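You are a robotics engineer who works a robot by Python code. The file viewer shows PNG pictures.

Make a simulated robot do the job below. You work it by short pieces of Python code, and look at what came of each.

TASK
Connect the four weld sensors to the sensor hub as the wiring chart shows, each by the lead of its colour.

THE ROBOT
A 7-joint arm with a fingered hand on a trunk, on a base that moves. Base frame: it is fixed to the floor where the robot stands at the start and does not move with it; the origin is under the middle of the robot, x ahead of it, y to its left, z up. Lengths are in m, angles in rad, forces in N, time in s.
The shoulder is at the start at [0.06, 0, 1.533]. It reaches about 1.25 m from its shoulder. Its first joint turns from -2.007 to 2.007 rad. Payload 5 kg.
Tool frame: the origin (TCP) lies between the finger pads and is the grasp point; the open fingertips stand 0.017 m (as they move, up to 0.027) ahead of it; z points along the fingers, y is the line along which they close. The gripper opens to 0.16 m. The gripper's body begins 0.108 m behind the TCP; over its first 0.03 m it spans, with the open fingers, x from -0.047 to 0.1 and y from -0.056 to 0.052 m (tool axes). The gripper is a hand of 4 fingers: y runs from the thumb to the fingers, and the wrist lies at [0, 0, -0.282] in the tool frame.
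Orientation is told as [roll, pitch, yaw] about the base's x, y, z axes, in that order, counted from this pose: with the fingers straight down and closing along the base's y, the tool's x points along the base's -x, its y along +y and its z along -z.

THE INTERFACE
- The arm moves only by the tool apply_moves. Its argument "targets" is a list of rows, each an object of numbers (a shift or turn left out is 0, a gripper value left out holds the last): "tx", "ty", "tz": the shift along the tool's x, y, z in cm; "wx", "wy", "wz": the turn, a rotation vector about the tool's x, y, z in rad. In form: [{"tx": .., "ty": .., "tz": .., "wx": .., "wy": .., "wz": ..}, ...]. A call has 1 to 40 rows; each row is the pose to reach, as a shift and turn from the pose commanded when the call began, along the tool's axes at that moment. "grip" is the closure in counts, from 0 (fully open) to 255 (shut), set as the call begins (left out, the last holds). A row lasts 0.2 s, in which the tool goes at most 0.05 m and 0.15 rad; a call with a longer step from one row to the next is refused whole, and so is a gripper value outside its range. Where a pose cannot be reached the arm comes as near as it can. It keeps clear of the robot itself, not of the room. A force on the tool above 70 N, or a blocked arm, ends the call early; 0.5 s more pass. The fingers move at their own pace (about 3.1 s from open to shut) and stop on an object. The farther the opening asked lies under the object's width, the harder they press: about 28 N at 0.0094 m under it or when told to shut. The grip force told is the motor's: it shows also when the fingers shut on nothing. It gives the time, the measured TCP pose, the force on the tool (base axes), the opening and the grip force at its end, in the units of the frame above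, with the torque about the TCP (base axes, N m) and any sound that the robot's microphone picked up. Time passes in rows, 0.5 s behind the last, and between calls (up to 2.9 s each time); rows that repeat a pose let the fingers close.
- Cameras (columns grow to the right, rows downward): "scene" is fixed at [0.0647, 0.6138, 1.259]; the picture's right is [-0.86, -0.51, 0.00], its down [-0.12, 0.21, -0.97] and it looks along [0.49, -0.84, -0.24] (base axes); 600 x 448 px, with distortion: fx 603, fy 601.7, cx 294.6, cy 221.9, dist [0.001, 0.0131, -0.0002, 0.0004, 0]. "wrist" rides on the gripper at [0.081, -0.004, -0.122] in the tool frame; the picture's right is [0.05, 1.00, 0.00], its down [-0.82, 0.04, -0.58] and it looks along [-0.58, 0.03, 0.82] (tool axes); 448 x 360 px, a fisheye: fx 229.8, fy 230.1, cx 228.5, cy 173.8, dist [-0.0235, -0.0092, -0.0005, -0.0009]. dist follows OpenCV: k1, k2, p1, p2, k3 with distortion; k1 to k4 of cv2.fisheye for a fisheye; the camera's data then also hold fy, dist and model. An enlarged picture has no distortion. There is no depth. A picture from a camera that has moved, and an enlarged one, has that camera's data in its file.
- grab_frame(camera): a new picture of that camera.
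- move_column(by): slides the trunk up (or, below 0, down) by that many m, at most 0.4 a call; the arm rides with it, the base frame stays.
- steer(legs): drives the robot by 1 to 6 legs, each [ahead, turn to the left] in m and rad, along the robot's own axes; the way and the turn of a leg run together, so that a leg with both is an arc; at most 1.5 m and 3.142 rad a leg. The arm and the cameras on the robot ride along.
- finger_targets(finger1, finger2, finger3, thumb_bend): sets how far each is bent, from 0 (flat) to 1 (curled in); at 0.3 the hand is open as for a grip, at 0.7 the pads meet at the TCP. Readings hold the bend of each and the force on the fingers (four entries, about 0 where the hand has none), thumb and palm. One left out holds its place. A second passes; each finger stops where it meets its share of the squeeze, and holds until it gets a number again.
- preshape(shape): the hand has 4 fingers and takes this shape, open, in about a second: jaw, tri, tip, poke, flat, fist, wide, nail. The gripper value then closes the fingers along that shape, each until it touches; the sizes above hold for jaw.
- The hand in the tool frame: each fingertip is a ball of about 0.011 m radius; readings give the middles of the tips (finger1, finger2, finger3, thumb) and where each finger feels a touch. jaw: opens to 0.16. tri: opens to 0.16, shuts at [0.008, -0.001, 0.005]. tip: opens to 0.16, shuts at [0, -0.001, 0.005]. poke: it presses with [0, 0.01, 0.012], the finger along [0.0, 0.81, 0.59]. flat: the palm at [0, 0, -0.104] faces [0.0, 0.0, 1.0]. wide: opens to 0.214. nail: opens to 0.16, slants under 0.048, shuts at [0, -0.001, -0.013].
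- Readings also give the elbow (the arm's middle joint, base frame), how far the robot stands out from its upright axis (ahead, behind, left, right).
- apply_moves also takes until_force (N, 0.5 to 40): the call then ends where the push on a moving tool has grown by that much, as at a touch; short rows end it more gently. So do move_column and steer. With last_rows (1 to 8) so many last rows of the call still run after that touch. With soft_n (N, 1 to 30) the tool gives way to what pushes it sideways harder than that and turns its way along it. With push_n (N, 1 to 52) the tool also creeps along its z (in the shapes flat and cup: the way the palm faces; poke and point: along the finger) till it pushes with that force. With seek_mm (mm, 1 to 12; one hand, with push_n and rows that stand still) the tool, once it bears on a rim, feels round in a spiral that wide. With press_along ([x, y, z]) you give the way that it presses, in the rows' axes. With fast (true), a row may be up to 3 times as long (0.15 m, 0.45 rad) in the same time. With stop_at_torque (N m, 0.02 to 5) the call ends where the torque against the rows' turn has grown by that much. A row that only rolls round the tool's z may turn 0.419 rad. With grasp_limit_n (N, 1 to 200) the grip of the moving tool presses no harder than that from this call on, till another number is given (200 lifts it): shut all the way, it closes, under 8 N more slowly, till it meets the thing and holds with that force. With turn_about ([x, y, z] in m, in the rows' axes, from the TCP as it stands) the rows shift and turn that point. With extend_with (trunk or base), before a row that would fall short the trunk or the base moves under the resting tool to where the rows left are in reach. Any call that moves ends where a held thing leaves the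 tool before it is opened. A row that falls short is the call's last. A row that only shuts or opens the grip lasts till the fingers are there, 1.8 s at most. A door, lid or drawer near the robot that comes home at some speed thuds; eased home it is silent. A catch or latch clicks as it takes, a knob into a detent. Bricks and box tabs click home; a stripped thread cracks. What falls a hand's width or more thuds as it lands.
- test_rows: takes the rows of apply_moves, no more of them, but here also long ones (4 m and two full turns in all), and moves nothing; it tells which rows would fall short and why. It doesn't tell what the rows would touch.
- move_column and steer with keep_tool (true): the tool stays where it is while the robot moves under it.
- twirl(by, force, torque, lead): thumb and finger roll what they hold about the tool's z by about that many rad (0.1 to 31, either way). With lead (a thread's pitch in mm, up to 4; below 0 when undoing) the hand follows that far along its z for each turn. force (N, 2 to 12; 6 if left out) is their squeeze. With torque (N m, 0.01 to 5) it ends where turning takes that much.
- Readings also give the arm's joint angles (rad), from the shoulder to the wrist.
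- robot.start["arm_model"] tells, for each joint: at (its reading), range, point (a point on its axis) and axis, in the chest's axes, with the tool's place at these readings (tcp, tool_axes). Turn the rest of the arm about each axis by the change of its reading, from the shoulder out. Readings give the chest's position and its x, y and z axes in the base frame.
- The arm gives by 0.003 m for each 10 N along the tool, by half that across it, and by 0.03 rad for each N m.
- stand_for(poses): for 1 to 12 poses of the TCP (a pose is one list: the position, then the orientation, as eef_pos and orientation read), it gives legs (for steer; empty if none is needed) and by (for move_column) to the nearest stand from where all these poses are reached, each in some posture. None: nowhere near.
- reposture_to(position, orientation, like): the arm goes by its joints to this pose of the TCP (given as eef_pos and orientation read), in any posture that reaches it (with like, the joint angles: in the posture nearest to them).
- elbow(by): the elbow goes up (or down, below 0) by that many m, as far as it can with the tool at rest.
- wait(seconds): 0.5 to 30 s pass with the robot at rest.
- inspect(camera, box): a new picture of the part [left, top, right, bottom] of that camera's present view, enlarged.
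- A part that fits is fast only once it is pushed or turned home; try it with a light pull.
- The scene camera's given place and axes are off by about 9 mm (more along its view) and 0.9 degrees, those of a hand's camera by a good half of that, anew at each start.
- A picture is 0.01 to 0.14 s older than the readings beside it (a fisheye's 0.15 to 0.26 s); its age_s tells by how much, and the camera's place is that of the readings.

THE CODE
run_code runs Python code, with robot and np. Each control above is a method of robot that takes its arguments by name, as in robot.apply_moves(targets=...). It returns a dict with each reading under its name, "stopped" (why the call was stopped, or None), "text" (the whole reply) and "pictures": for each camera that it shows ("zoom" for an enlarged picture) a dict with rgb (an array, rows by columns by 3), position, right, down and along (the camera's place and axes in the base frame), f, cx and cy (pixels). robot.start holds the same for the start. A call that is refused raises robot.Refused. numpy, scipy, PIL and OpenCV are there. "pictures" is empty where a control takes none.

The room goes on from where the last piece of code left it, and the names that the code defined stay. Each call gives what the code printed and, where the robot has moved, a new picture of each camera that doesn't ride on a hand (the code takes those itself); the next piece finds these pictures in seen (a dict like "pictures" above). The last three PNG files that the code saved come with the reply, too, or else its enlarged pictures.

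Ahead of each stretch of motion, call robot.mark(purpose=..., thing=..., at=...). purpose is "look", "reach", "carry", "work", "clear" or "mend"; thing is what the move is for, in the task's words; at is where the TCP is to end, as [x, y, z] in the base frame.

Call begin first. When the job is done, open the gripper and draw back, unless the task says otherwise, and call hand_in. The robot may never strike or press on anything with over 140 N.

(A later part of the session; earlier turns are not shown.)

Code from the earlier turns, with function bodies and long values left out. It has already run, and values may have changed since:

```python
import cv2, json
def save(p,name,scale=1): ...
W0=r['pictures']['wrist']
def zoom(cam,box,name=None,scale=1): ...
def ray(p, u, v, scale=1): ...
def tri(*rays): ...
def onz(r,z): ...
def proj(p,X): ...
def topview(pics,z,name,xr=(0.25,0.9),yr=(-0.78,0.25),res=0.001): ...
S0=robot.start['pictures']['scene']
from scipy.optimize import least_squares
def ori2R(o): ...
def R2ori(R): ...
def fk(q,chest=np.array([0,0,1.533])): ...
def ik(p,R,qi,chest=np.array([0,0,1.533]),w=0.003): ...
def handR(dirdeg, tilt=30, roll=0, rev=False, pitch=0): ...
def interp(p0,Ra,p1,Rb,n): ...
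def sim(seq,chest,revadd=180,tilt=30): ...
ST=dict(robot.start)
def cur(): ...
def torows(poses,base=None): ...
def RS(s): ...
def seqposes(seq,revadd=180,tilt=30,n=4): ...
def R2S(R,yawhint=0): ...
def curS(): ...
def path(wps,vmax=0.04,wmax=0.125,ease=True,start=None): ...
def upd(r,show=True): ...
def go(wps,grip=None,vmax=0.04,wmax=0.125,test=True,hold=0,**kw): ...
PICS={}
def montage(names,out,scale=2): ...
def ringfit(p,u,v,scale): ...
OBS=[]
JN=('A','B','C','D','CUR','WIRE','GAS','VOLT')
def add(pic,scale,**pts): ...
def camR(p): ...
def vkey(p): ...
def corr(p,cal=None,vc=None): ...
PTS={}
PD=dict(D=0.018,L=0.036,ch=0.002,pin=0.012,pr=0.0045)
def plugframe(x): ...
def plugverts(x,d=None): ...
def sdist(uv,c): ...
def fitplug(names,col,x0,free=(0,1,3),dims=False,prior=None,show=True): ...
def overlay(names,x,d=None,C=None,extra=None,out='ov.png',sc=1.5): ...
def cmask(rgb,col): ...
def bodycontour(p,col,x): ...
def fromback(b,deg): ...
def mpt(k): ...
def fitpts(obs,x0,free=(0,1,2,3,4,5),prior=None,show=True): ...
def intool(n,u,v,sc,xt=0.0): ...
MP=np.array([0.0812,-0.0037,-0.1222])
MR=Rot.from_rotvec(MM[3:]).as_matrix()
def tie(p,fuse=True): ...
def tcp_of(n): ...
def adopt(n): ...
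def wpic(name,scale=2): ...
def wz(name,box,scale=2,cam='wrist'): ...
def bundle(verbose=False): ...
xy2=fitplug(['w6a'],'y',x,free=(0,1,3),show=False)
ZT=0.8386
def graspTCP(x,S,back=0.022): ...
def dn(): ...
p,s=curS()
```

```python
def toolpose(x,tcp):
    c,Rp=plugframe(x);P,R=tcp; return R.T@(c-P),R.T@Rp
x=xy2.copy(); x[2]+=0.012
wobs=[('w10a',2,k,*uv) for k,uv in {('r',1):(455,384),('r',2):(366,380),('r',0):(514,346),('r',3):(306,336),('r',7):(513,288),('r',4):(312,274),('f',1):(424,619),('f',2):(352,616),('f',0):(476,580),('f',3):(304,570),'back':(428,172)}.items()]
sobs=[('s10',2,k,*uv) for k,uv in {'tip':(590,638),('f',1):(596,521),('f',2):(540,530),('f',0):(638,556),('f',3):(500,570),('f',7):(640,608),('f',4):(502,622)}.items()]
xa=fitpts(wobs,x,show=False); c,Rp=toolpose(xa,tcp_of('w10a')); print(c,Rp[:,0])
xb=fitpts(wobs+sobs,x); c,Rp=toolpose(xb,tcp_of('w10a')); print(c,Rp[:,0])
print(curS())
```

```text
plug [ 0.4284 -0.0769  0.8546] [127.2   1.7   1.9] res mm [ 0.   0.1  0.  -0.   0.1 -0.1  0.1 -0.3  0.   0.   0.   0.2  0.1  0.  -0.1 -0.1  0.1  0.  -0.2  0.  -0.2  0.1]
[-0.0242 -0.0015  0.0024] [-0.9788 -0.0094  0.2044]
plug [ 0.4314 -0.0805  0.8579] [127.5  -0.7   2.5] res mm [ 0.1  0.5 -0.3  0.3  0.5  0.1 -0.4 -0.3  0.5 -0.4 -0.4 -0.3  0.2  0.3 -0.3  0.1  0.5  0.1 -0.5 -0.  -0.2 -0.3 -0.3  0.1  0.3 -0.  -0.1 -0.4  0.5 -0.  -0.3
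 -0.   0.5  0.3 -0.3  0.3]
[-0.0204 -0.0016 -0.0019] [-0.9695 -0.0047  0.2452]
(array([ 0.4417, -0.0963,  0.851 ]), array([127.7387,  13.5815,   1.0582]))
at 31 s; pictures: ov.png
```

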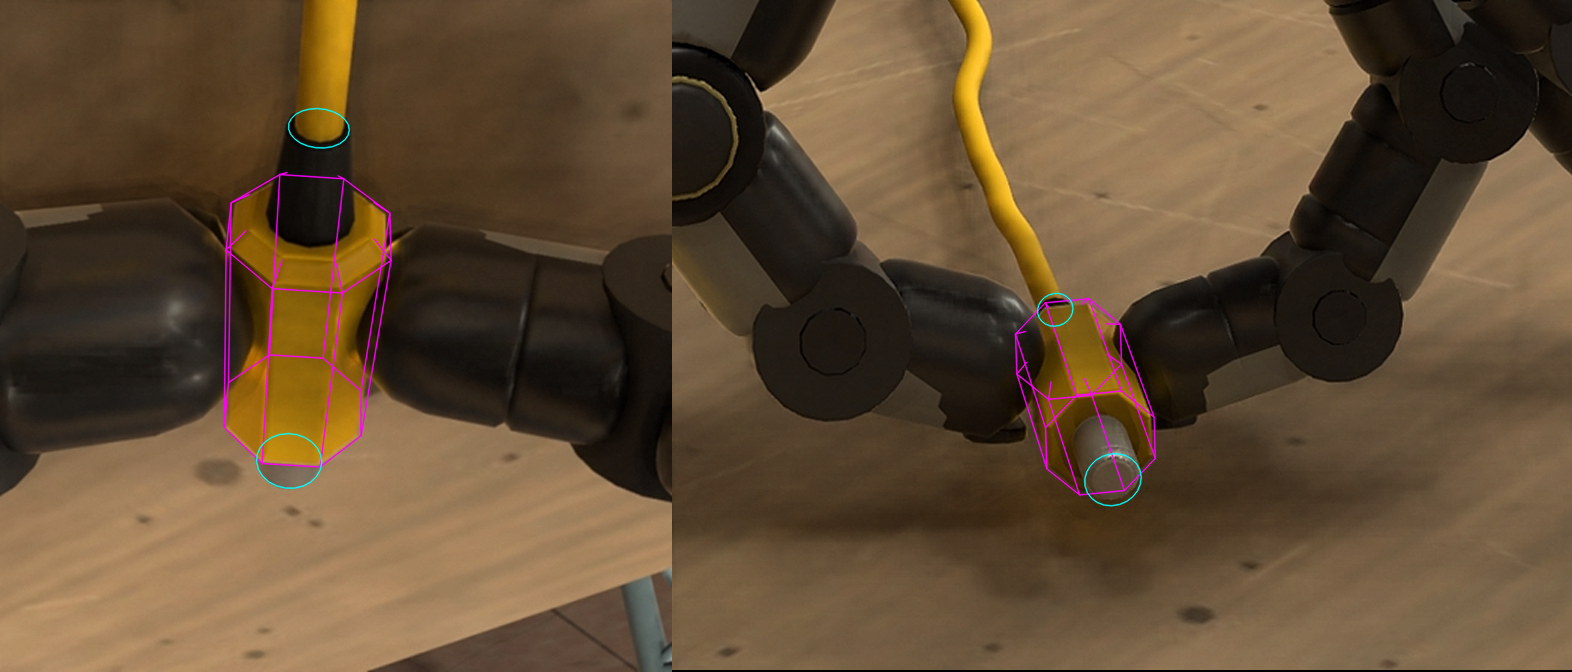

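```python
PD['bk']=0.0122
def mpt(k):
    r=PD['D']/2/np.cos(np.pi/8)
    if k=='tip': return np.array([PD['pin'],0,0])
    if k=='back': return np.array([-PD['L']-PD['bk'],0,0])
    if k=='rear': return np.array([-PD['L'],0,0])
    if k=='front': return np.zeros(3)
    a=k[1]*np.pi/4+np.pi/8
    return np.array([0 if k[0]=='f' else -PD['L']+PD['ch'],r*np.cos(a),r*np.sin(a)])
def res(obs,x):
    c,R=plugframe(x);out=[]
    for n,sc,k,u,w in obs:
        q=corr(PICS[n]);X=c+R@mpt(k);mm=1000*((X-q['position'])@q['along'])/q['f']
        out.append((proj(q,X)[0]-[(u+.5)/sc-.5,(w+.5)/sc-.5])*mm)
    return np.concatenate(out)
add('w7a',2,spot1=(487,586),spot2=(283,702),spot5=(192,613)); add('w10a',2,spot2=(290,630))
add('s7',2,spot1=(699,699),spot2=(543,821),spot4=(770,633),spot5=(427,743))
bundle()
o7=[('w7a',2,k,*uv) for k,uv in {('r',1):(462,362),('r',2):(373,359),('r',0):(519,321),('r',3):(314,318),('r',7):(515,263),('r',4):(314,258),('f',1):(432,600),('f',2):(360,600),('f',0):(482,559),('f',3):(309,557),'back':(428,152)}.items()]
o7+=[('s7',2,k,*uv) for k,uv in {'tip':(594,606),('f',1):(603,491),('f',2):(545,494),('f',0):(643,527),('f',3):(504,536),('f',7):(644,578),('f',4):(503,585),('r',1):(561,368),('r',2):(504,371),('r',3):(464,412)}.items()]
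o3=[('w3a',2,k,*uv) for k,uv in {('r',1):(494,378),('r',2):(412,373),('r',0):(554,340),('r',3):(355,329),('r',7):(553,280),('r',4):(357,270),('f',1):(463,654),('f',2):(392,652),('f',0):(514,618),('f',3):(341,609),'back':(472,145)}.items()]
o3+=[('w2d',2,'tip',601,262),('w2d',2,'back',250,327),('Zf',1.6,'tip',821,513),('Zf',1.6,('f',1),824,429),('Zf',1.6,('f',2),782,431),('Zf',1.6,('f',0),854,453),('Zf',1.6,('f',3),753,459)]
def f(v):
    PD.update(D=v[0],L=v[1],pin=v[2],bk=v[3])
    return np.r_[res(wobs+sobs,v[4:10]),res(o7,np.r_[v[10:12],ZT+v[0]/2,v[12],0,0]),res(o3,np.r_[v[13:15],ZT+v[0]/2,v[15],0,0])]
s=least_squares(f,np.r_[.017,.034,.012,.012,xb,xy2[[0,1,3]],xy2[[0,1,3]]],x_scale=0.001); f(s.x)
print(PD,np.round(s.fun,1)); xb=s.x[4:10]; print(xb)
c,Rp=toolpose(xb,tcp_of('w10a')); print(c,Rp[:,0])
xa=fitpts(wobs,x,show=False); c,Rp=toolpose(xa,tcp_of('w10a')); print(c,Rp[:,0])
```

```text
rms 0.4627016879376437 scene [-0.0032 -0.0055 -0.0091  0.0123  0.0062 -0.0018] wrist [-0.0035  0.0033  0.0104 -0.002   0.0043  0.0022] +- [0.0007 0.0009 0.0009 0.0024 0.0022 0.0026]
A [ 0.7355 -0.2647  0.8842] [0.0011 0.0015 0.0013]
B [ 0.7264 -0.314   0.8842] [0.0011 0.0015 0.0013]
C [ 0.7172 -0.3635  0.8843] [0.0011 0.0015 0.0013]
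CUR [0.7855 0.0074 0.8843] [0.0013 0.0018 0.0013]
D [ 0.7081 -0.4129  0.8843] [0.0012 0.0015 0.0013]
GAS [ 0.6824 -0.5508  0.8843] [0.0014 0.0015 0.0013]
VOLT [ 0.6579 -0.6843  0.8843] [0.0017 0.0015 0.0013]
WIRE [ 0.7609 -0.1262  0.8843] [0.0011 0.0016 0.0013]
spot1 [ 0.4095 -0.0709  0.8388] [0.0008 0.0008 0.0006]
{'D': np.float64(0.016901787510337423), 'L': np.float64(0.03404010495478078), 'ch': 0.0022, 'pin': np.float64(0.013246310424786993), 'pr': 0.0045, 'bk': np.float64(0.011866630349439907)} [-0.1  0.2 -0.1  0.   0.1 -0.   0.  -0.3  0.1 -0.1  0.  -0.   0.1  0.1 -0.2 -0.   0.1  0.1 -0.2  0.  -0.2  0.  -0.1  0.3  0.2  0.  -0.1 -0.4  0.2 -0.1 -0.
 -0.1  0.2  0.2 -0.   0.1  0.1  0.   0.1  0.1  0.2 -0.1 -0.1 -0.2 -0.  -0.1 -0.  -0.1  0.2 -0.   0.  -0.1  0.1 -0.1 -0.1 -0.1 -0.  -0.2 -0.2  0.6  0.  -0.
  0.1  0.   0.1 -0.1  0.  -0.2 -0.2  0.2  0.1  0.4 -0.2  0.2 -0.1  0.2 -0.1 -0.   0.2  0.1 -0.   0.1  0.1 -0.  -0.1 -0.   0.1  0.1 -0.1  0.   0.   0.  -0.1
 -0.1 -0.  -0.1 -0.  -0.  -0.2  0.3 -0.5 -0.3 -0.2 -0.2 -0.3  0.4  0.2 -0.2  0.2  0.  -0.   0.1  0.1  0.3]
[ 0.4314 -0.0795  0.8588  2.2209  0.0129  0.0414]
[-0.021  -0.0021 -0.0023] [-0.9749 -0.008   0.2223]
plug [ 0.431  -0.079   0.8583] [127.2   1.    1.9] res mm [-0.   0.1  0.   0.   0.1 -0.1  0.1 -0.2 -0.  -0.1  0.1  0.1  0.1  0.  -0.1 -0.1  0.   0.  -0.2  0.  -0.2  0.1]
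[-0.0215 -0.0021 -0.0017] [-0.9761 -0.0089  0.2173]
at 31 s; pictures: none, as the robot has not moved
```

```python
PD.update(D=0.0169,L=0.034,pin=0.0132,bk=0.0119)
def rowframe():
    P=np.array([PTS[j] for j in JN]); u=np.linalg.svd(P[:,:2]-P[:,:2].mean(0))[2][0]; u=np.r_[u*np.sign(u[1]),0]
    return np.array([u[1],-u[0],0]),u,P.mean(0)
FW,UU,O=rowframe(); HEAD=np.degrees(np.arctan2(FW[1],FW[0])); print(HEAD,{j:np.round([(PTS[j]-O)@FW,(PTS[j]-O)@UU],4) for j in JN})
UP=np.array([0,0,1.]); RW=np.stack([FW,UU,UP],1)
def seg(a,b,ra,rb,n=5): return [np.r_[np.array(a)+(np.array(b)-a)*s,ra+(rb-ra)*s] for s in np.linspace(0,1,n)]
def handmodel(open_=0.0,idle=(0.122,-0.012)):
    H={}
    def chain(name,pts):
        H[name]=np.array(sum([seg(a[:3],b[:3],a[3],b[3]) for a,b in zip(pts,pts[1:])],[]))
    o=open_
    chain('thumb',[(0,-0.020-o,-0.014,0.0135),(0,-0.045-o,-0.0185,0.016),(0,-0.066-o*.7,-0.055,0.019),(0,-0.047,-0.095,0.016)])
    chain('f2',[(0,0.0145+o,-0.012,0.012),(0,0.039+o,-0.018,0.014),(0,0.063+o*.6,-0.054,0.014),(0,0.043,-0.098,0.013)])
    for nm,x in(('f1',.03),('f3',-.03)): chain(nm,[(x,idle[0],idle[1],0.012),(x,idle[0]-0.014,-0.033,0.014),(x,0.081,-0.065,0.014),(x,0.043,-0.098,0.013)])
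    H['palm']=np.array([[x,y,z,0.0] for x in(-.047,0,.047) for y in(-.056,-.03,0,.052) for z in(-.108,-.167)]+[[-.066,0,-.115,0.006],[.088,-.004,-.13,.02]])
    return H
PLUGGED=[]
def boxes():
    B={}
    for nm,c,hw,acc in(('hub',(PTS['B']+PTS['C'])/2,0.11,0.012),('cur',PTS['CUR'],.045,.06),('wire',PTS['WIRE'],.045,.02),('gas',PTS['GAS'],.045,.035),('volt',PTS['VOLT'],.045,.03)):
        c=(c-O)@RW
        B[nm]=(np.array([c[0],c[1]-hw,-0.05]),np.array([c[0]+.1,c[1]+hw,0.055]))
        B[nm+'top']=(np.array([c[0]+.035,c[1]-hw*.8,0]),np.array([c[0]+.085,c[1]+hw*.8,0.055+acc]))
    for j in PLUGGED:
        c=(PTS[j]-O)@RW; B['plug'+j]=(c+[-.036,-.0088,-.0088],c+[0,.0088,.0088]); B['tail'+j]=(c+[-.07,-.005,-.012],c+[-.036,.005,.005])
    B['table']=(np.array([-.6,-1,-1]),np.array([.3,1,ZT-O[2]]))
    return B
def clear(P,R,H=None,skip=(),top=3):
    H=H or handmodel(); out=[]
    for hn,S in H.items():
        X=((P+S[:,:3]@R.T)-O)@RW
        for bn,(lo,hi) in boxes().items():
            if bn in skip: continue
            d=np.maximum(lo-X,X-hi); dist=np.linalg.norm(np.maximum(d,0),axis=1)+np.minimum(d.max(1),0)-S[:,3]
            out.append((round(float(dist.min())*1000,1),hn,bn))
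    return sorted(out)[:top]
def inspose(hold,jack,roll,stand,rev=False,off=(0,0)):
    c,a=hold; a=a/np.linalg.norm(a); y=np.array([0,1.,0]); y=y-a*(a@y); y/=np.linalg.norm(y)
    T=np.stack([a,y,np.cross(a,y)],1)
    l=(-UU if rev else UU)*np.cos(np.radians(roll))+UP*np.sin(np.radians(roll))
    R=np.stack([FW,l,np.cross(FW,l)],1)@T.T
    J_=PTS[jack] if isinstance(jack,str) else jack
    return J_-stand*FW+off[0]*UU+off[1]*UP-R@c,R
HOLD=(np.array([-0.0211,-0.0021,-0.0021]),np.array([-0.9753,-0.008,0.221]))
for roll in(25,30,33,36,39,42): print(roll,clear(*inspose(HOLD,'B',roll,0),top=5))
```

```text
-10.459314796399783 {'A': array([0.0001, 0.0752]), 'B': array([0.0001, 0.025 ]), 'C': array([ 0.0001, -0.0253]), 'D': array([ 0.0001, -0.0755]), 'CUR': array([-0.0001,  0.3519]), 'WIRE': array([-0.   ,  0.216]), 'GAS': array([-0.0001, -0.2158]), 'VOLT': array([-0.    , -0.3515])}
25 [(5.2, 'f3', 'hub'), (7.9, 'thumb', 'hub'), (10.4, 'f2', 'hub'), (21.0, 'palm', 'hub'), (21.7, 'thumb', 'table')]
30 [(7.9, 'thumb', 'hub'), (10.2, 'f3', 'hub'), (10.4, 'f2', 'hub'), (12.4, 'palm', 'hub'), (17.9, 'thumb', 'table')]
33 [(7.0, 'palm', 'hub'), (7.9, 'thumb', 'hub'), (10.4, 'f2', 'hub'), (13.2, 'f3', 'hub'), (15.7, 'thumb', 'table')]
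36 [(1.5, 'palm', 'hub'), (7.9, 'thumb', 'hub'), (10.4, 'f2', 'hub'), (13.5, 'thumb', 'table'), (16.7, 'f3', 'hub')]
39 [(-2.3, 'palm', 'hub'), (7.9, 'thumb', 'hub'), (10.4, 'f2', 'hub'), (11.3, 'thumb', 'table'), (20.4, 'f3', 'hub')]
42 [(-2.3, 'palm', 'hub'), (7.9, 'thumb', 'hub'), (9.2, 'thumb', 'table'), (10.4, 'f2', 'hub'), (22.7, 'palm', 'hubtop')]
at 31 s; pictures: none, as the robot has not moved
```

```python
def pathclear(wps,H=None,skip=('table',),**kw):
    ps=path(wps,**kw); c=[clear(P,R,H,skip=skip,top=1)[0] for P,R in ps]; i=int(np.argmin([a[0] for a in c]))
    tb=[min(((P+S[:,:3]@R.T)[:,2]-S[:,3]).min() for S in (H or handmodel()).values())-ZT for P,R in ps]
    print('rows',len(ps),'least clearance',c[i],'row',i,'table mm',np.round(np.array(tb)*1000).astype(int)); return c[i][0]
P,R=inspose(HOLD,'B',30,0.028); S=R2S(R,0); print(P,S)
p,s=curS()
wps=[(p+[0.012,-0.012,0.035],(s[0]-8,13,4)),((0.555,-0.205,0.915),(55,13,18)),(P-0.025*FW+[0,0.006,0.008],S+[8,0,-1]),(P,S)]
pathclear(wps)
robot.mark(purpose='carry',thing='plug of the yellow lead to hub jack B',at=P.tolist())
go(wps,hold=1)
print(ST['fingertips'],ST['finger forces'])
def around(cam,X,half):
    if cam=='scene': uv=proj(corr(S0),X)[0]
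    else:
        P,R=cur(); q=dict(W0); q['position']=P+R@MP; q['right'],q['down'],q['along']=(R@MR).T; uv=proj(corr(q),X)[0]
    W,H=(600,448) if cam=='scene' else (448,360)
    hx,hy=(half*4/3,half) if cam=='scene' else (half,half)
    u=np.clip(uv[0],hx,W-hx);v=np.clip(uv[1],hy,H-hy)
    return [u-hx,v-hy,u+hx,v+hy]
wz('w11a',around('wrist',PTS['B']-0.035*FW,80)); wz('s11',around('scene',PTS['B']-0.025*FW,37),2,cam='scene')
```

```text
[ 0.68   -0.3003  0.8794] [-9.9301 13.0321 29.9989]
rows 21 least clearance (20.3, 'f3', 'hub') row 20 table mm [28 48 53 57 60 62 64 65 65 65 64 62 59 56 51 46 40 35 29 22 18]
t 36.2 pos [ 0.6783 -0.3008  0.8803] S [-9.8 13.2 29.8] F [-0.7, 0.7, -0.5] M [0.02, 0.0, -0.01] w 0.1313 gf 11.4 q [0.447, 1.497, -0.319, 1.375, -1.7, -0.885, 0.031] stop None
   > touch: [-, [-0.0007, 0.0056, -0.0124], -, [0.0001, -0.0103, -0.0117]]
   > joints allow a turn about the tool's z of: [2.967, -3.491]
[[0.0297, 0.1225, -0.0131], [0.0005, 0.0145, -0.0121], [-0.0302, 0.1181, -0.0103], [-0.0009, -0.0192, -0.0141]] [0.0, 11.2, 0.0, 0.0, 10.7, 0.0]
at 36 s; pictures: scene, w11a.png, s11.png
```

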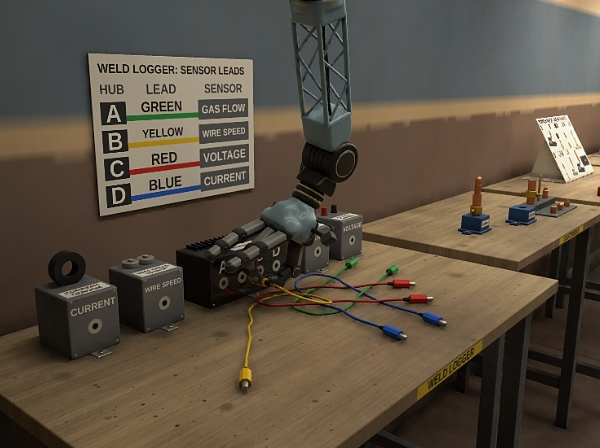

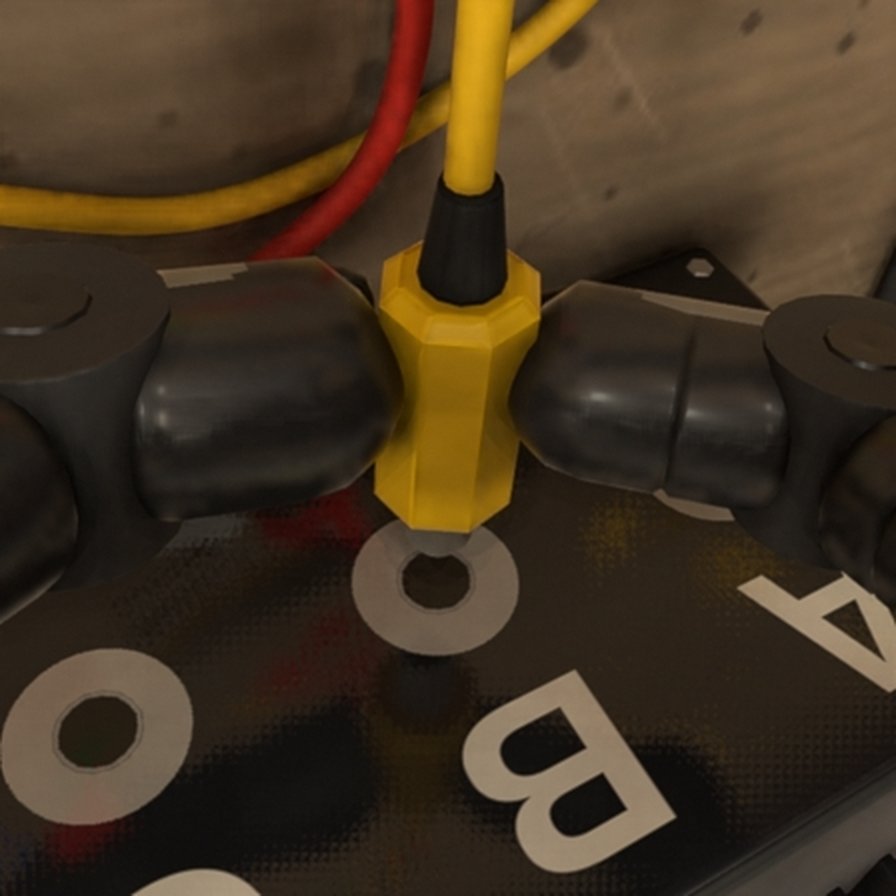

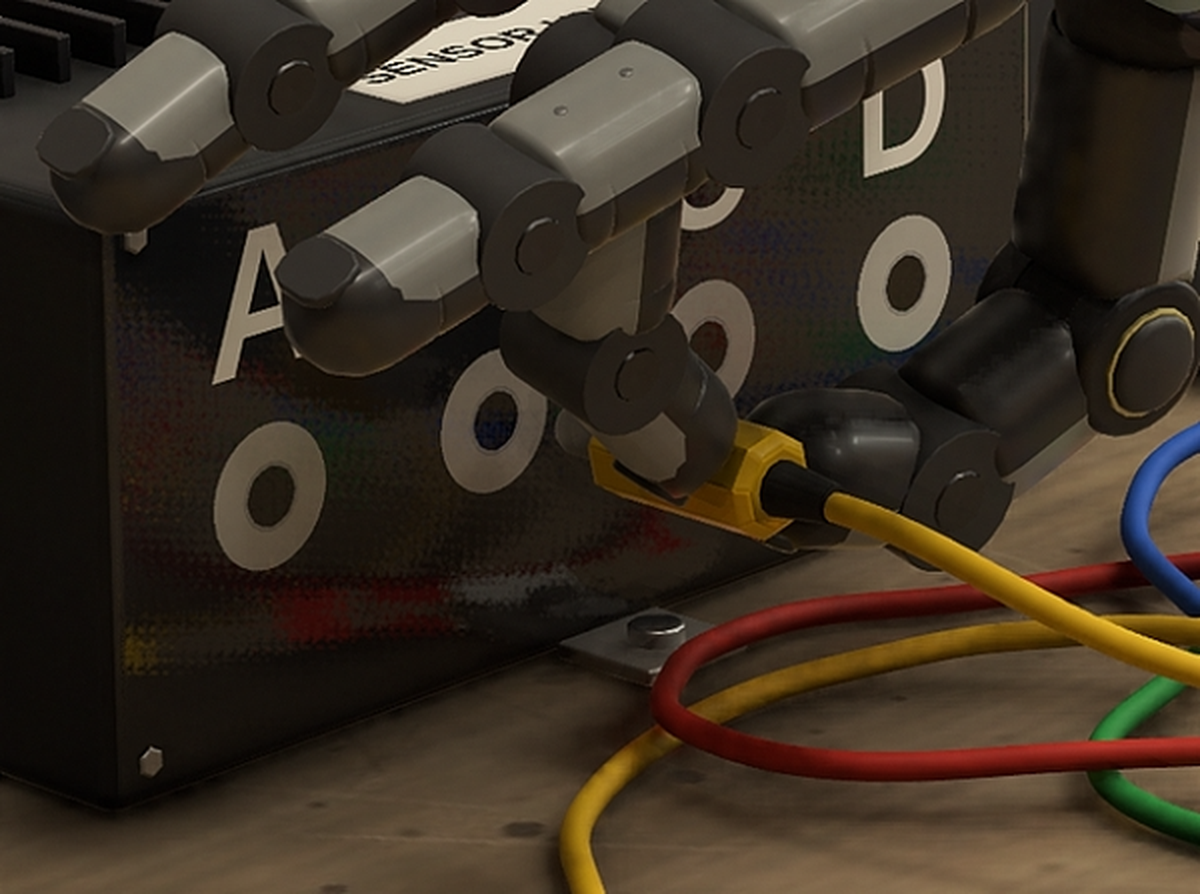

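```python
def ringfit(p,u,v,scale):
    # outer edge of the light ring, robust to partial cover
    from scipy.ndimage import map_coordinates as mc, gaussian_filter1d as gf
    g=cv2.cvtColor(p['rgb'],cv2.COLOR_RGB2GRAY).astype(np.float32); q=corr(p)
    c=np.array([(u+.5)/scale-.5,(v+.5)/scale-.5]); o,d=ray(q,*c); X=o+d*((O-o)@FW)/(d@FW)
    t=np.linspace(0,2*np.pi,72,endpoint=False); D=np.cos(t)[:,None]*UU+np.sin(t)[:,None]*UP
    rs=np.linspace(0.008,0.0145,131); pts=[]
    for dd in D:
        uv=proj(q,X+rs[:,None]*dd)
        if uv.min()<0 or uv[:,0].max()>g.shape[1]-1 or uv[:,1].max()>g.shape[0]-1: continue
        pr=gf(mc(g,[uv[:,1],uv[:,0]],order=1),2); gr=np.gradient(pr); i=np.argmin(gr[8:-8])+8
        if pr[max(i-15,0)]-pr[min(i+15,130)]>14: pts.append(X+rs[i]*dd)
    Y=(np.array(pts)-X)@np.stack([UU,UP],1)
    s=least_squares(lambda v:(np.linalg.norm(Y-v[:2],axis=1)-v[2])/1e-4,[0,0,0.0112],loss='cauchy',x_scale=1e-3)
    Xc=X+s.x[0]*UU+s.x[1]*UP
    return (proj(q,Xc)[0]+.5)*scale-.5,s.x[2],float(np.mean(np.abs(s.fun)<2)*len(pts)/72)
def add(pic,scale,**pts):
    for k,(u,v) in pts.items():
        sig=1.0/scale*1.5
        if k in JN:
            try:
                c,rr,e=ringfit(PICS[pic],u,v,scale); print(pic,k,np.round(c-[u,v],1),'r %.4f inl %.2f'%(rr,e))
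                if e>0.5: u,v=c; sig=0.4
            except Exception as ex: print(pic,k,'fail',ex)
        OBS.append((pic,k,(u+.5)/scale-.5,(v+.5)/scale-.5,sig))
add('w11a',2,B=(436,581),C=(97,731),hubBL=(700,268))
bundle(); FW,UU,O=rowframe(); RW=np.stack([FW,UU,UP],1)
def xfromhold(hold,tcp):
    P,R=tcp; c=P+R@hold[0]; a=R@hold[1]; y=R[:,1]
    yaw=np.arctan2(a[1],a[0]); pit=np.arcsin(a[2]/np.linalg.norm(a)); l=np.array([-np.sin(yaw),np.cos(yaw),0])
    if y@l<0: y=-y
    return np.r_[c,yaw,pit,np.arcsin(y[2])]
def report(x,jack):
    c,Rp=plugframe(x); tip=c+PD['pin']*Rp[:,0]
    print('tip-jack (fw,left,up) mm',np.round((tip-PTS[jack])@RW*1000,1),'axis off deg',np.round(np.degrees((Rp[:,0]@RW)[1:]),1))
def corners(n,d,sc=2): return [(n,sc,(k[0],int(k[1])) if len(k)==2 else k,*uv) for k,uv in d.items()]
wo=corners('w11a',dict(r1=(490,347),r2=(425,343),r0=(540,315),r3=(379,306),r7=(540,271),r4=(384,262),f1=(470,531),f2=(412,528),f0=(511,500),f3=(375,493),back=(472,183)))
x0=xfromhold(HOLD,tcp_of('w11a')); report(x0,'B')
xa=fitpts(wo,x0,show=False); report(xa,'B'); print(toolpose(xa,tcp_of('w11a'))[0])
xb=fitpts(wo+corners('s11',dict(back=(833,508))),x0); report(xb,'B'); print(toolpose(xb,tcp_of('w11a'))[0])
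```

```text
w11a B [-0.8 -0.9] r 0.0123 inl 0.83
w11a C [0.4 0.5] r 0.0123 inl 0.82
rms 0.4596089191827677 scene [-0.0025 -0.0063 -0.009   0.011   0.0053 -0.0035] wrist [-0.0034  0.0039  0.0109 -0.0014  0.0055  0.0019] +- [0.0006 0.0006 0.0007 0.0021 0.0018 0.0019]
A [ 0.735  -0.2638  0.8836] [0.0006 0.0008 0.0009]
B [ 0.726  -0.3131  0.8836] [0.0006 0.0007 0.0008]
C [ 0.7169 -0.3626  0.8836] [0.0006 0.0008 0.0009]
CUR [0.7847 0.0082 0.8836] [0.0009 0.0009 0.0008]
D [ 0.7079 -0.412   0.8836] [0.0007 0.0008 0.0009]
GAS [ 0.6824 -0.5499  0.8836] [0.0008 0.0008 0.0009]
VOLT [ 0.6581 -0.6833  0.8836] [0.001  0.0009 0.0009]
WIRE [ 0.7603 -0.1253  0.8836] [0.0007 0.0008 0.0008]
spot1 [ 0.4089 -0.0706  0.8389] [0.0005 0.0005 0.0006]
tip-jack (fw,left,up) mm [-15.7  -1.7   1.8] axis off deg [-0.   0.1]
plug [ 0.6979 -0.3095  0.8854] [-10.7   0.7  31.2] res mm [ 0.3  0.  -0.1 -0.   0.   0.2 -0.  -0.  -0.1  0.1 -0.  -0.   0.  -0.   0.1 -0.1 -0.1  0.1  0.  -0.1 -0.2 -0.1]
tip-jack (fw,left,up) mm [-15.1  -1.6   2. ] axis off deg [-0.3  0.7]
[-0.0217 -0.0019 -0.002 ]
plug [ 0.6974 -0.3096  0.8858] [-10.5   0.6  31.2] res mm [ 0.3  0.  -0.1 -0.   0.1  0.1 -0.1 -0.  -0.1  0.  -0.1 -0.1  0.   0.   0.1 -0.1 -0.   0.1 -0.  -0.1 -0.2 -0.2 -0.2 -0.1]
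tip-jack (fw,left,up) mm [-15.6  -1.7   2.3] axis off deg [-0.1  0.6]
[-0.0212 -0.0019 -0.0025]
at 36 s; pictures: ov.png
```

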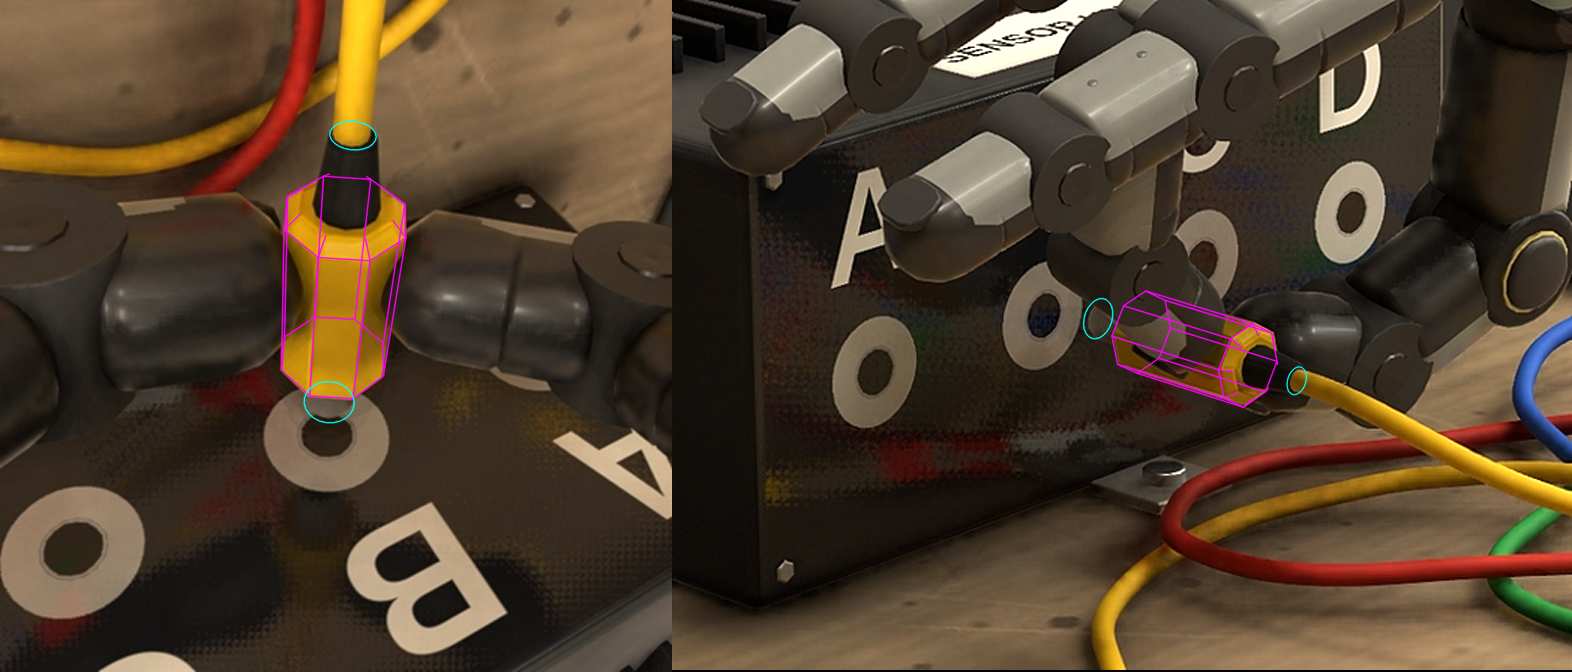

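```python
def sethold(x,n):
    c,Rp=toolpose(x,tcp_of(n)); adopt(n); return (c,Rp[:,0])
HOLD=sethold(xb,'w11a')
def state(jack,hold=None):
    P,R=cur(); h=hold or HOLD; c=P+R@h[0]
    F=np.array(ST.get('mean force',ST['wrist_force']))
    print('front-jack mm',np.round((c-PTS[jack])@RW*1000,1),'F(fw,l,up)',np.round(np.array(ST['wrist_force'])@RW,1),'fingers',ST['finger forces'])
def slide(jack,roll,stands,rev=False,**kw):
    ps=[inspose(HOLD,jack,roll,s,rev) for s in stands]
    r=upd(robot.apply_moves(targets=torows(ps),**kw)); state(jack); return r
robot.mark(purpose='work',thing='plug of the yellow lead into hub jack B',at=inspose(HOLD,'B',30,0)[0].tolist())
slide('B',30,[0.024,0.02]+list(np.arange(0.017,-0.0021,-0.002)),until_force=6)
wz('w12a',around('wrist',PTS['B']-0.025*FW,80)); wz('s12',around('scene',PTS['B']-0.025*FW,37),2,cam='scene')
```

```text
t 38.9 pos [ 0.701  -0.3032  0.8783] S [-9.9 12.9 30.2] F [-2.2, 1.9, -0.4] M [0.02, -0.02, 0.0] w 0.1312 gf 10.7 q [0.435, 1.522, -0.332, 1.302, -1.724, -0.906, 0.105] stop stopped in row 11: the force on the tool changed by as much as was asked; the commanded pose now lies on the row's line, as far along as the tool got
   > touch: [-, [0.0001, 0.0067, -0.0113], -, [0.0015, -0.0098, -0.0114]]
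   > joints allow a turn about the tool's z of: [2.793, -3.665]
   > stopped in row 11: the force on the tool changed by as much as was asked; the commanded pose now lies on the row's line, as far along as the tool got
front-jack mm [-6.2  0.2 -0. ] F(fw,l,up) [-2.5  1.5 -0.4] fingers [0.0, 11.4, 0.0, 0.0, 10.2, 0.0]
at 39 s; pictures: scene, w12a.png, s12.png
```

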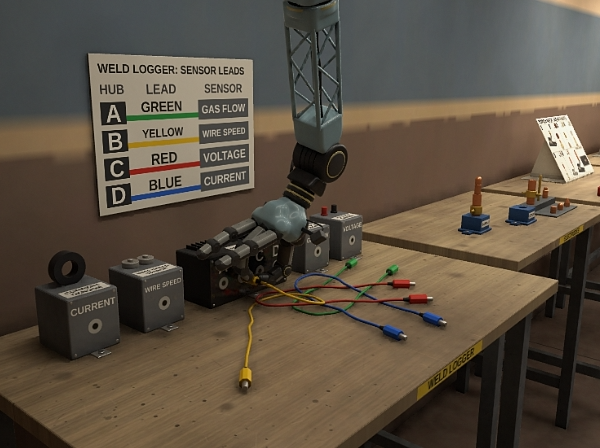

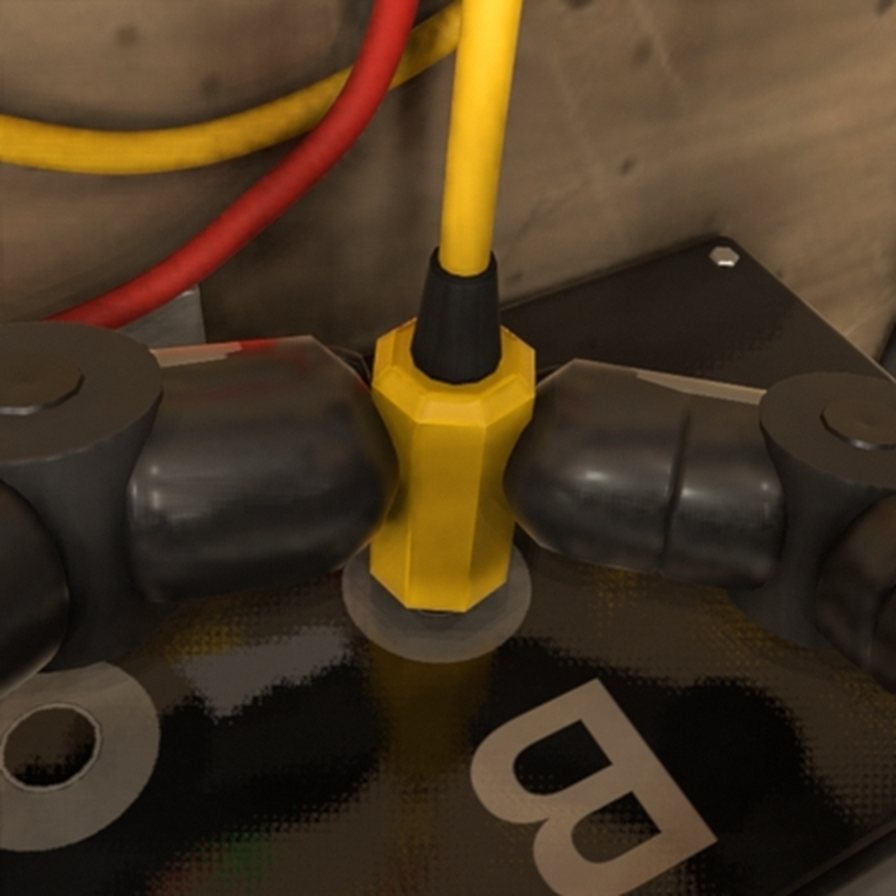

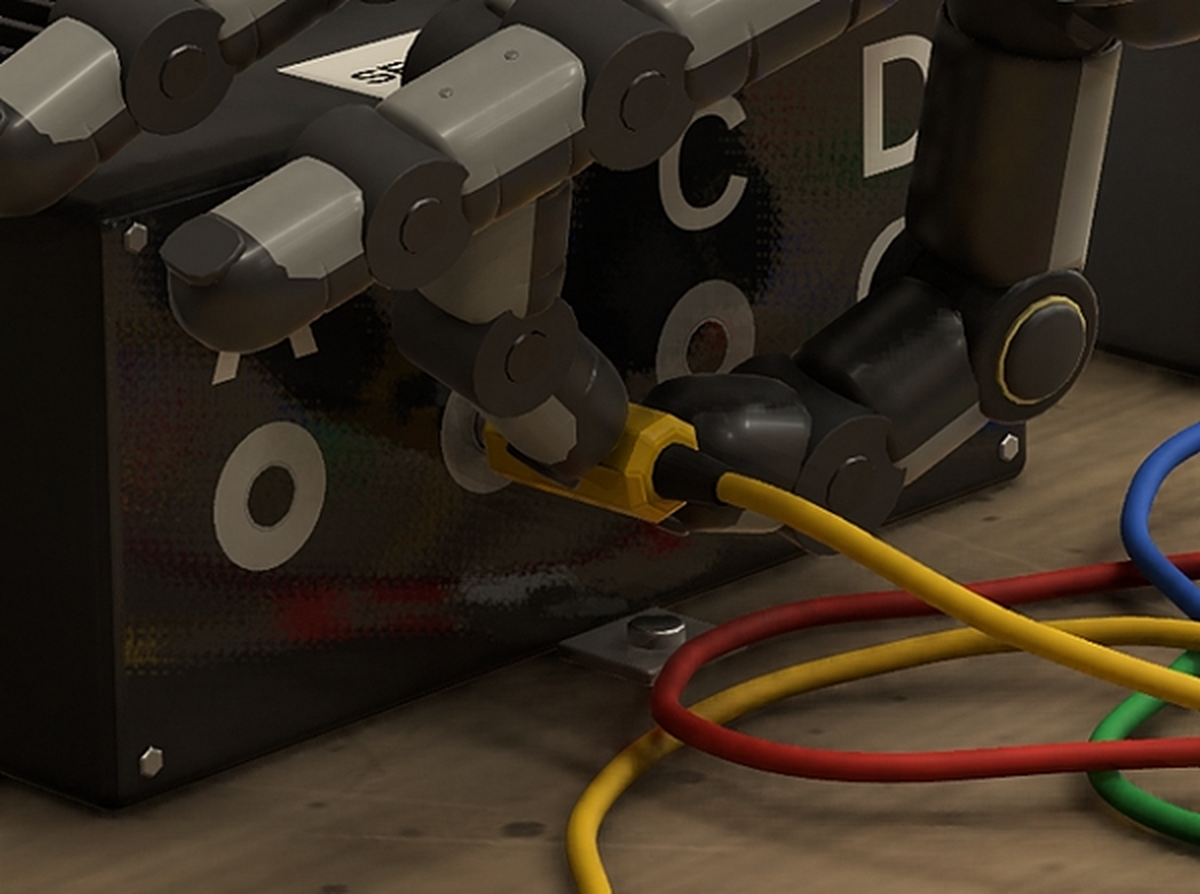

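```python
def press(jack,n=14,rows=8,**kw):
    r=upd(robot.apply_moves(targets=[{}]*rows,push_n=n,press_along=(cur()[1].T@FW).tolist(),**kw)); state(jack); return r
press('B',14,8)
wz('w13a',around('wrist',PTS['B']-0.02*FW,80)); wz('s13',around('scene',PTS['B']-0.025*FW,37),2,cam='scene')
```

```text
t 40.7 pos [ 0.7053 -0.3051  0.8791] S [-9.9 12.9 30.2] F [-10.8, 2.2, 1.8] M [-0.05, -0.1, -0.1] w 0.1309 gf 11.9 q [0.433, 1.527, -0.335, 1.288, -1.73, -0.909, 0.117] stop None
   > mean force: [-9.61, 2.72, 1.2]
   > touch: [-, [0.0006, 0.007, -0.0121], -, [0.0012, -0.0101, -0.012]]
   > joints allow a turn about the tool's z of: [2.793, -3.665]
front-jack mm [-1.6 -0.9  0.8] F(fw,l,up) [-11.    0.2   1.8] fingers [0.0, 12.8, 0.0, 0.0, 10.9, 0.0]
at 41 s; pictures: scene, w13a.png, s13.png
```

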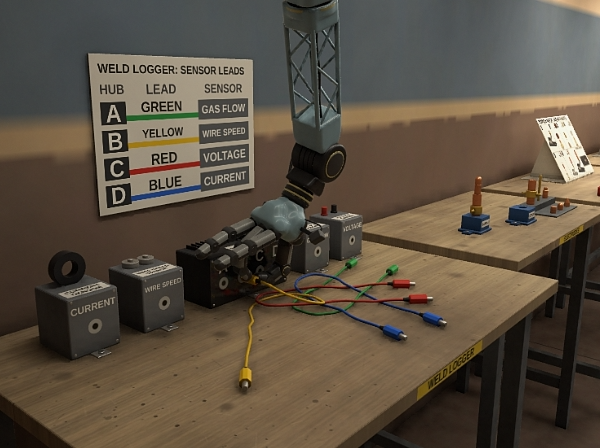

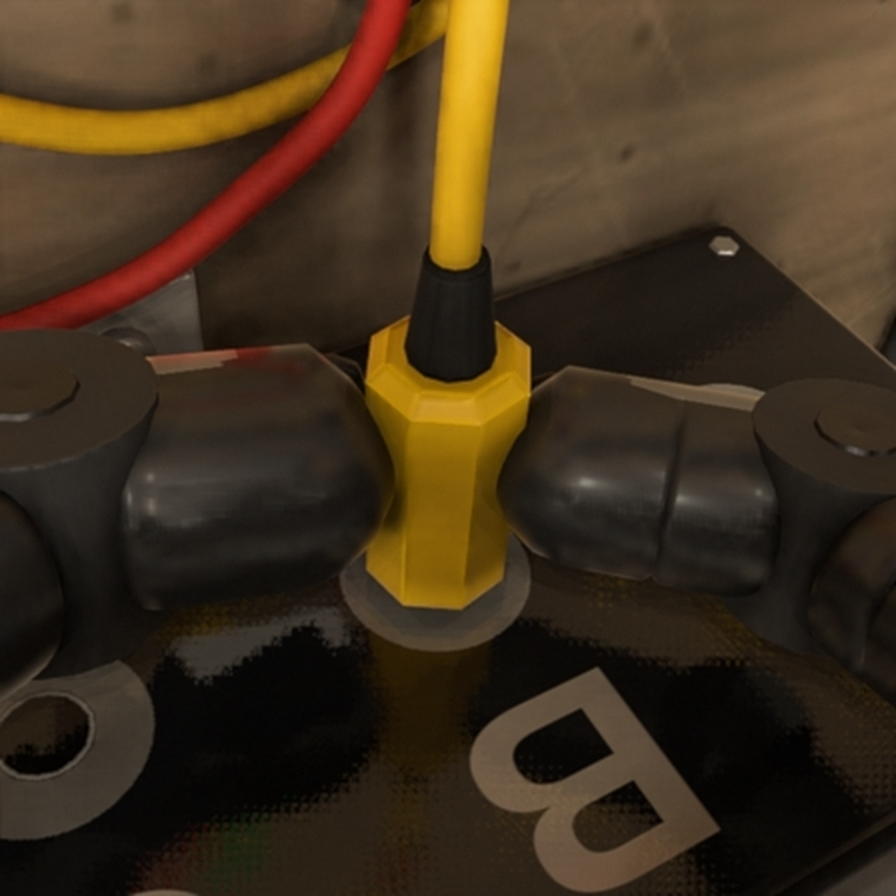

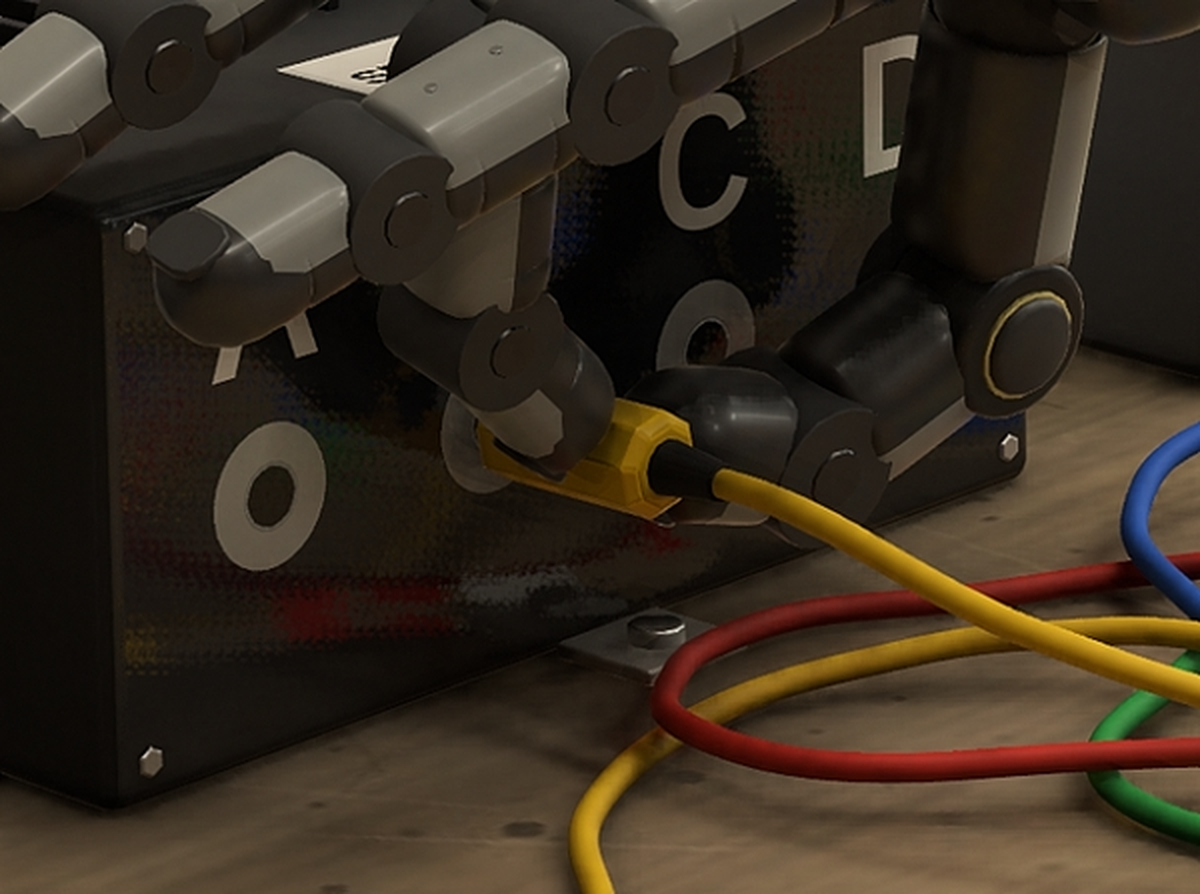

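```python
wz('s13z',around('scene',PTS['B']-0.02*FW,16),2,cam='scene')
add('w13a',2,hubBL=(724,246),C=(42,736)); add('w12a',2,hubBL=(724,256),C=(50,746)); bundle()
wo=corners('w13a',dict(r1=(481,425),r2=(412,421),r0=(530,395),r3=(367,385),r7=(531,350),r4=(371,339),f1=(461,609),f2=(403,605),f0=(503,577),f3=(367,569),back=(458,255)))
xb=fitpts(wo+corners('s13',dict(back=(718,484))),xfromhold(HOLD,tcp_of('w13a'))); report(xb,'B'); print(toolpose(xb,tcp_of('w13a'))[0])
wo=corners('w12a',dict(r1=(485,427),r2=(417,422),r0=(535,397),r3=(372,387),r7=(536,351),r4=(376,341),f1=(464,612),f2=(406,608),f0=(507,580),f3=(370,572),back=(464,261)))
xc=fitpts(wo+corners('s12',dict(back=(722,487))),xfromhold(HOLD,tcp_of('w12a')),show=False); report(xc,'B'); print(toolpose(xc,tcp_of('w12a'))[0])
```

```text
w13a C [ 0.4 -0.4] r 0.0121 inl 0.42
w12a C [-0.4  1.4] r 0.0121 inl 0.47
rms 0.45184418664774273 scene [-0.0025 -0.006  -0.0087  0.0113  0.0054 -0.0031] wrist [-0.0033  0.0037  0.0109 -0.0018  0.0052  0.002 ] +- [0.0005 0.0006 0.0006 0.002  0.0017 0.0017]
A [ 0.735  -0.2639  0.8838] [0.0006 0.0006 0.0008]
B [ 0.7259 -0.3132  0.8838] [0.0005 0.0006 0.0008]
C [ 0.7169 -0.3627  0.8838] [0.0006 0.0006 0.0008]
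CUR [0.7847 0.008  0.8838] [0.0008 0.0008 0.0008]
D [ 0.7078 -0.4121  0.8838] [0.0006 0.0007 0.0008]
GAS [ 0.6823 -0.55    0.8838] [0.0007 0.0007 0.0008]
VOLT [ 0.6579 -0.6833  0.8838] [0.0009 0.0007 0.0008]
WIRE [ 0.7602 -0.1255  0.8838] [0.0007 0.0007 0.0008]
spot1 [ 0.409  -0.0707  0.8389] [0.0004 0.0005 0.0006]
plug [ 0.722  -0.3126  0.8837] [-9.2 -0.4 32.4] res mm [ 0.   0.1 -0.1  0.   0.1 -0.1 -0.2 -0.2 -0.1 -0.3  0.  -0.2  0.1 -0.   0.1  0.   0.1  0.1 -0.1  0.  -0.1  0.2 -0.3 -0.3]
tip-jack (fw,left,up) mm [ 9.2  0.2 -0.2] axis off deg [ 1.2 -0.4]
[-0.0196 -0.0014 -0.0024]
plug [ 0.7201 -0.3122  0.8839] [-10.1   0.1  32.2] res mm [ 0.1  0.1 -0.   0.1  0.   0.  -0.1 -0.1 -0.2  0.   0.1 -0.1  0.1 -0.1  0.1 -0.1 -0.1  0.1 -0.1 -0.  -0.  -0.   0.   0. ]
tip-jack (fw,left,up) mm [7.3 0.  0.2] axis off deg [0.3 0.1]
[-0.0212 -0.0017 -0.0022]
at 41 s; pictures: s13z.png, ov.png
```

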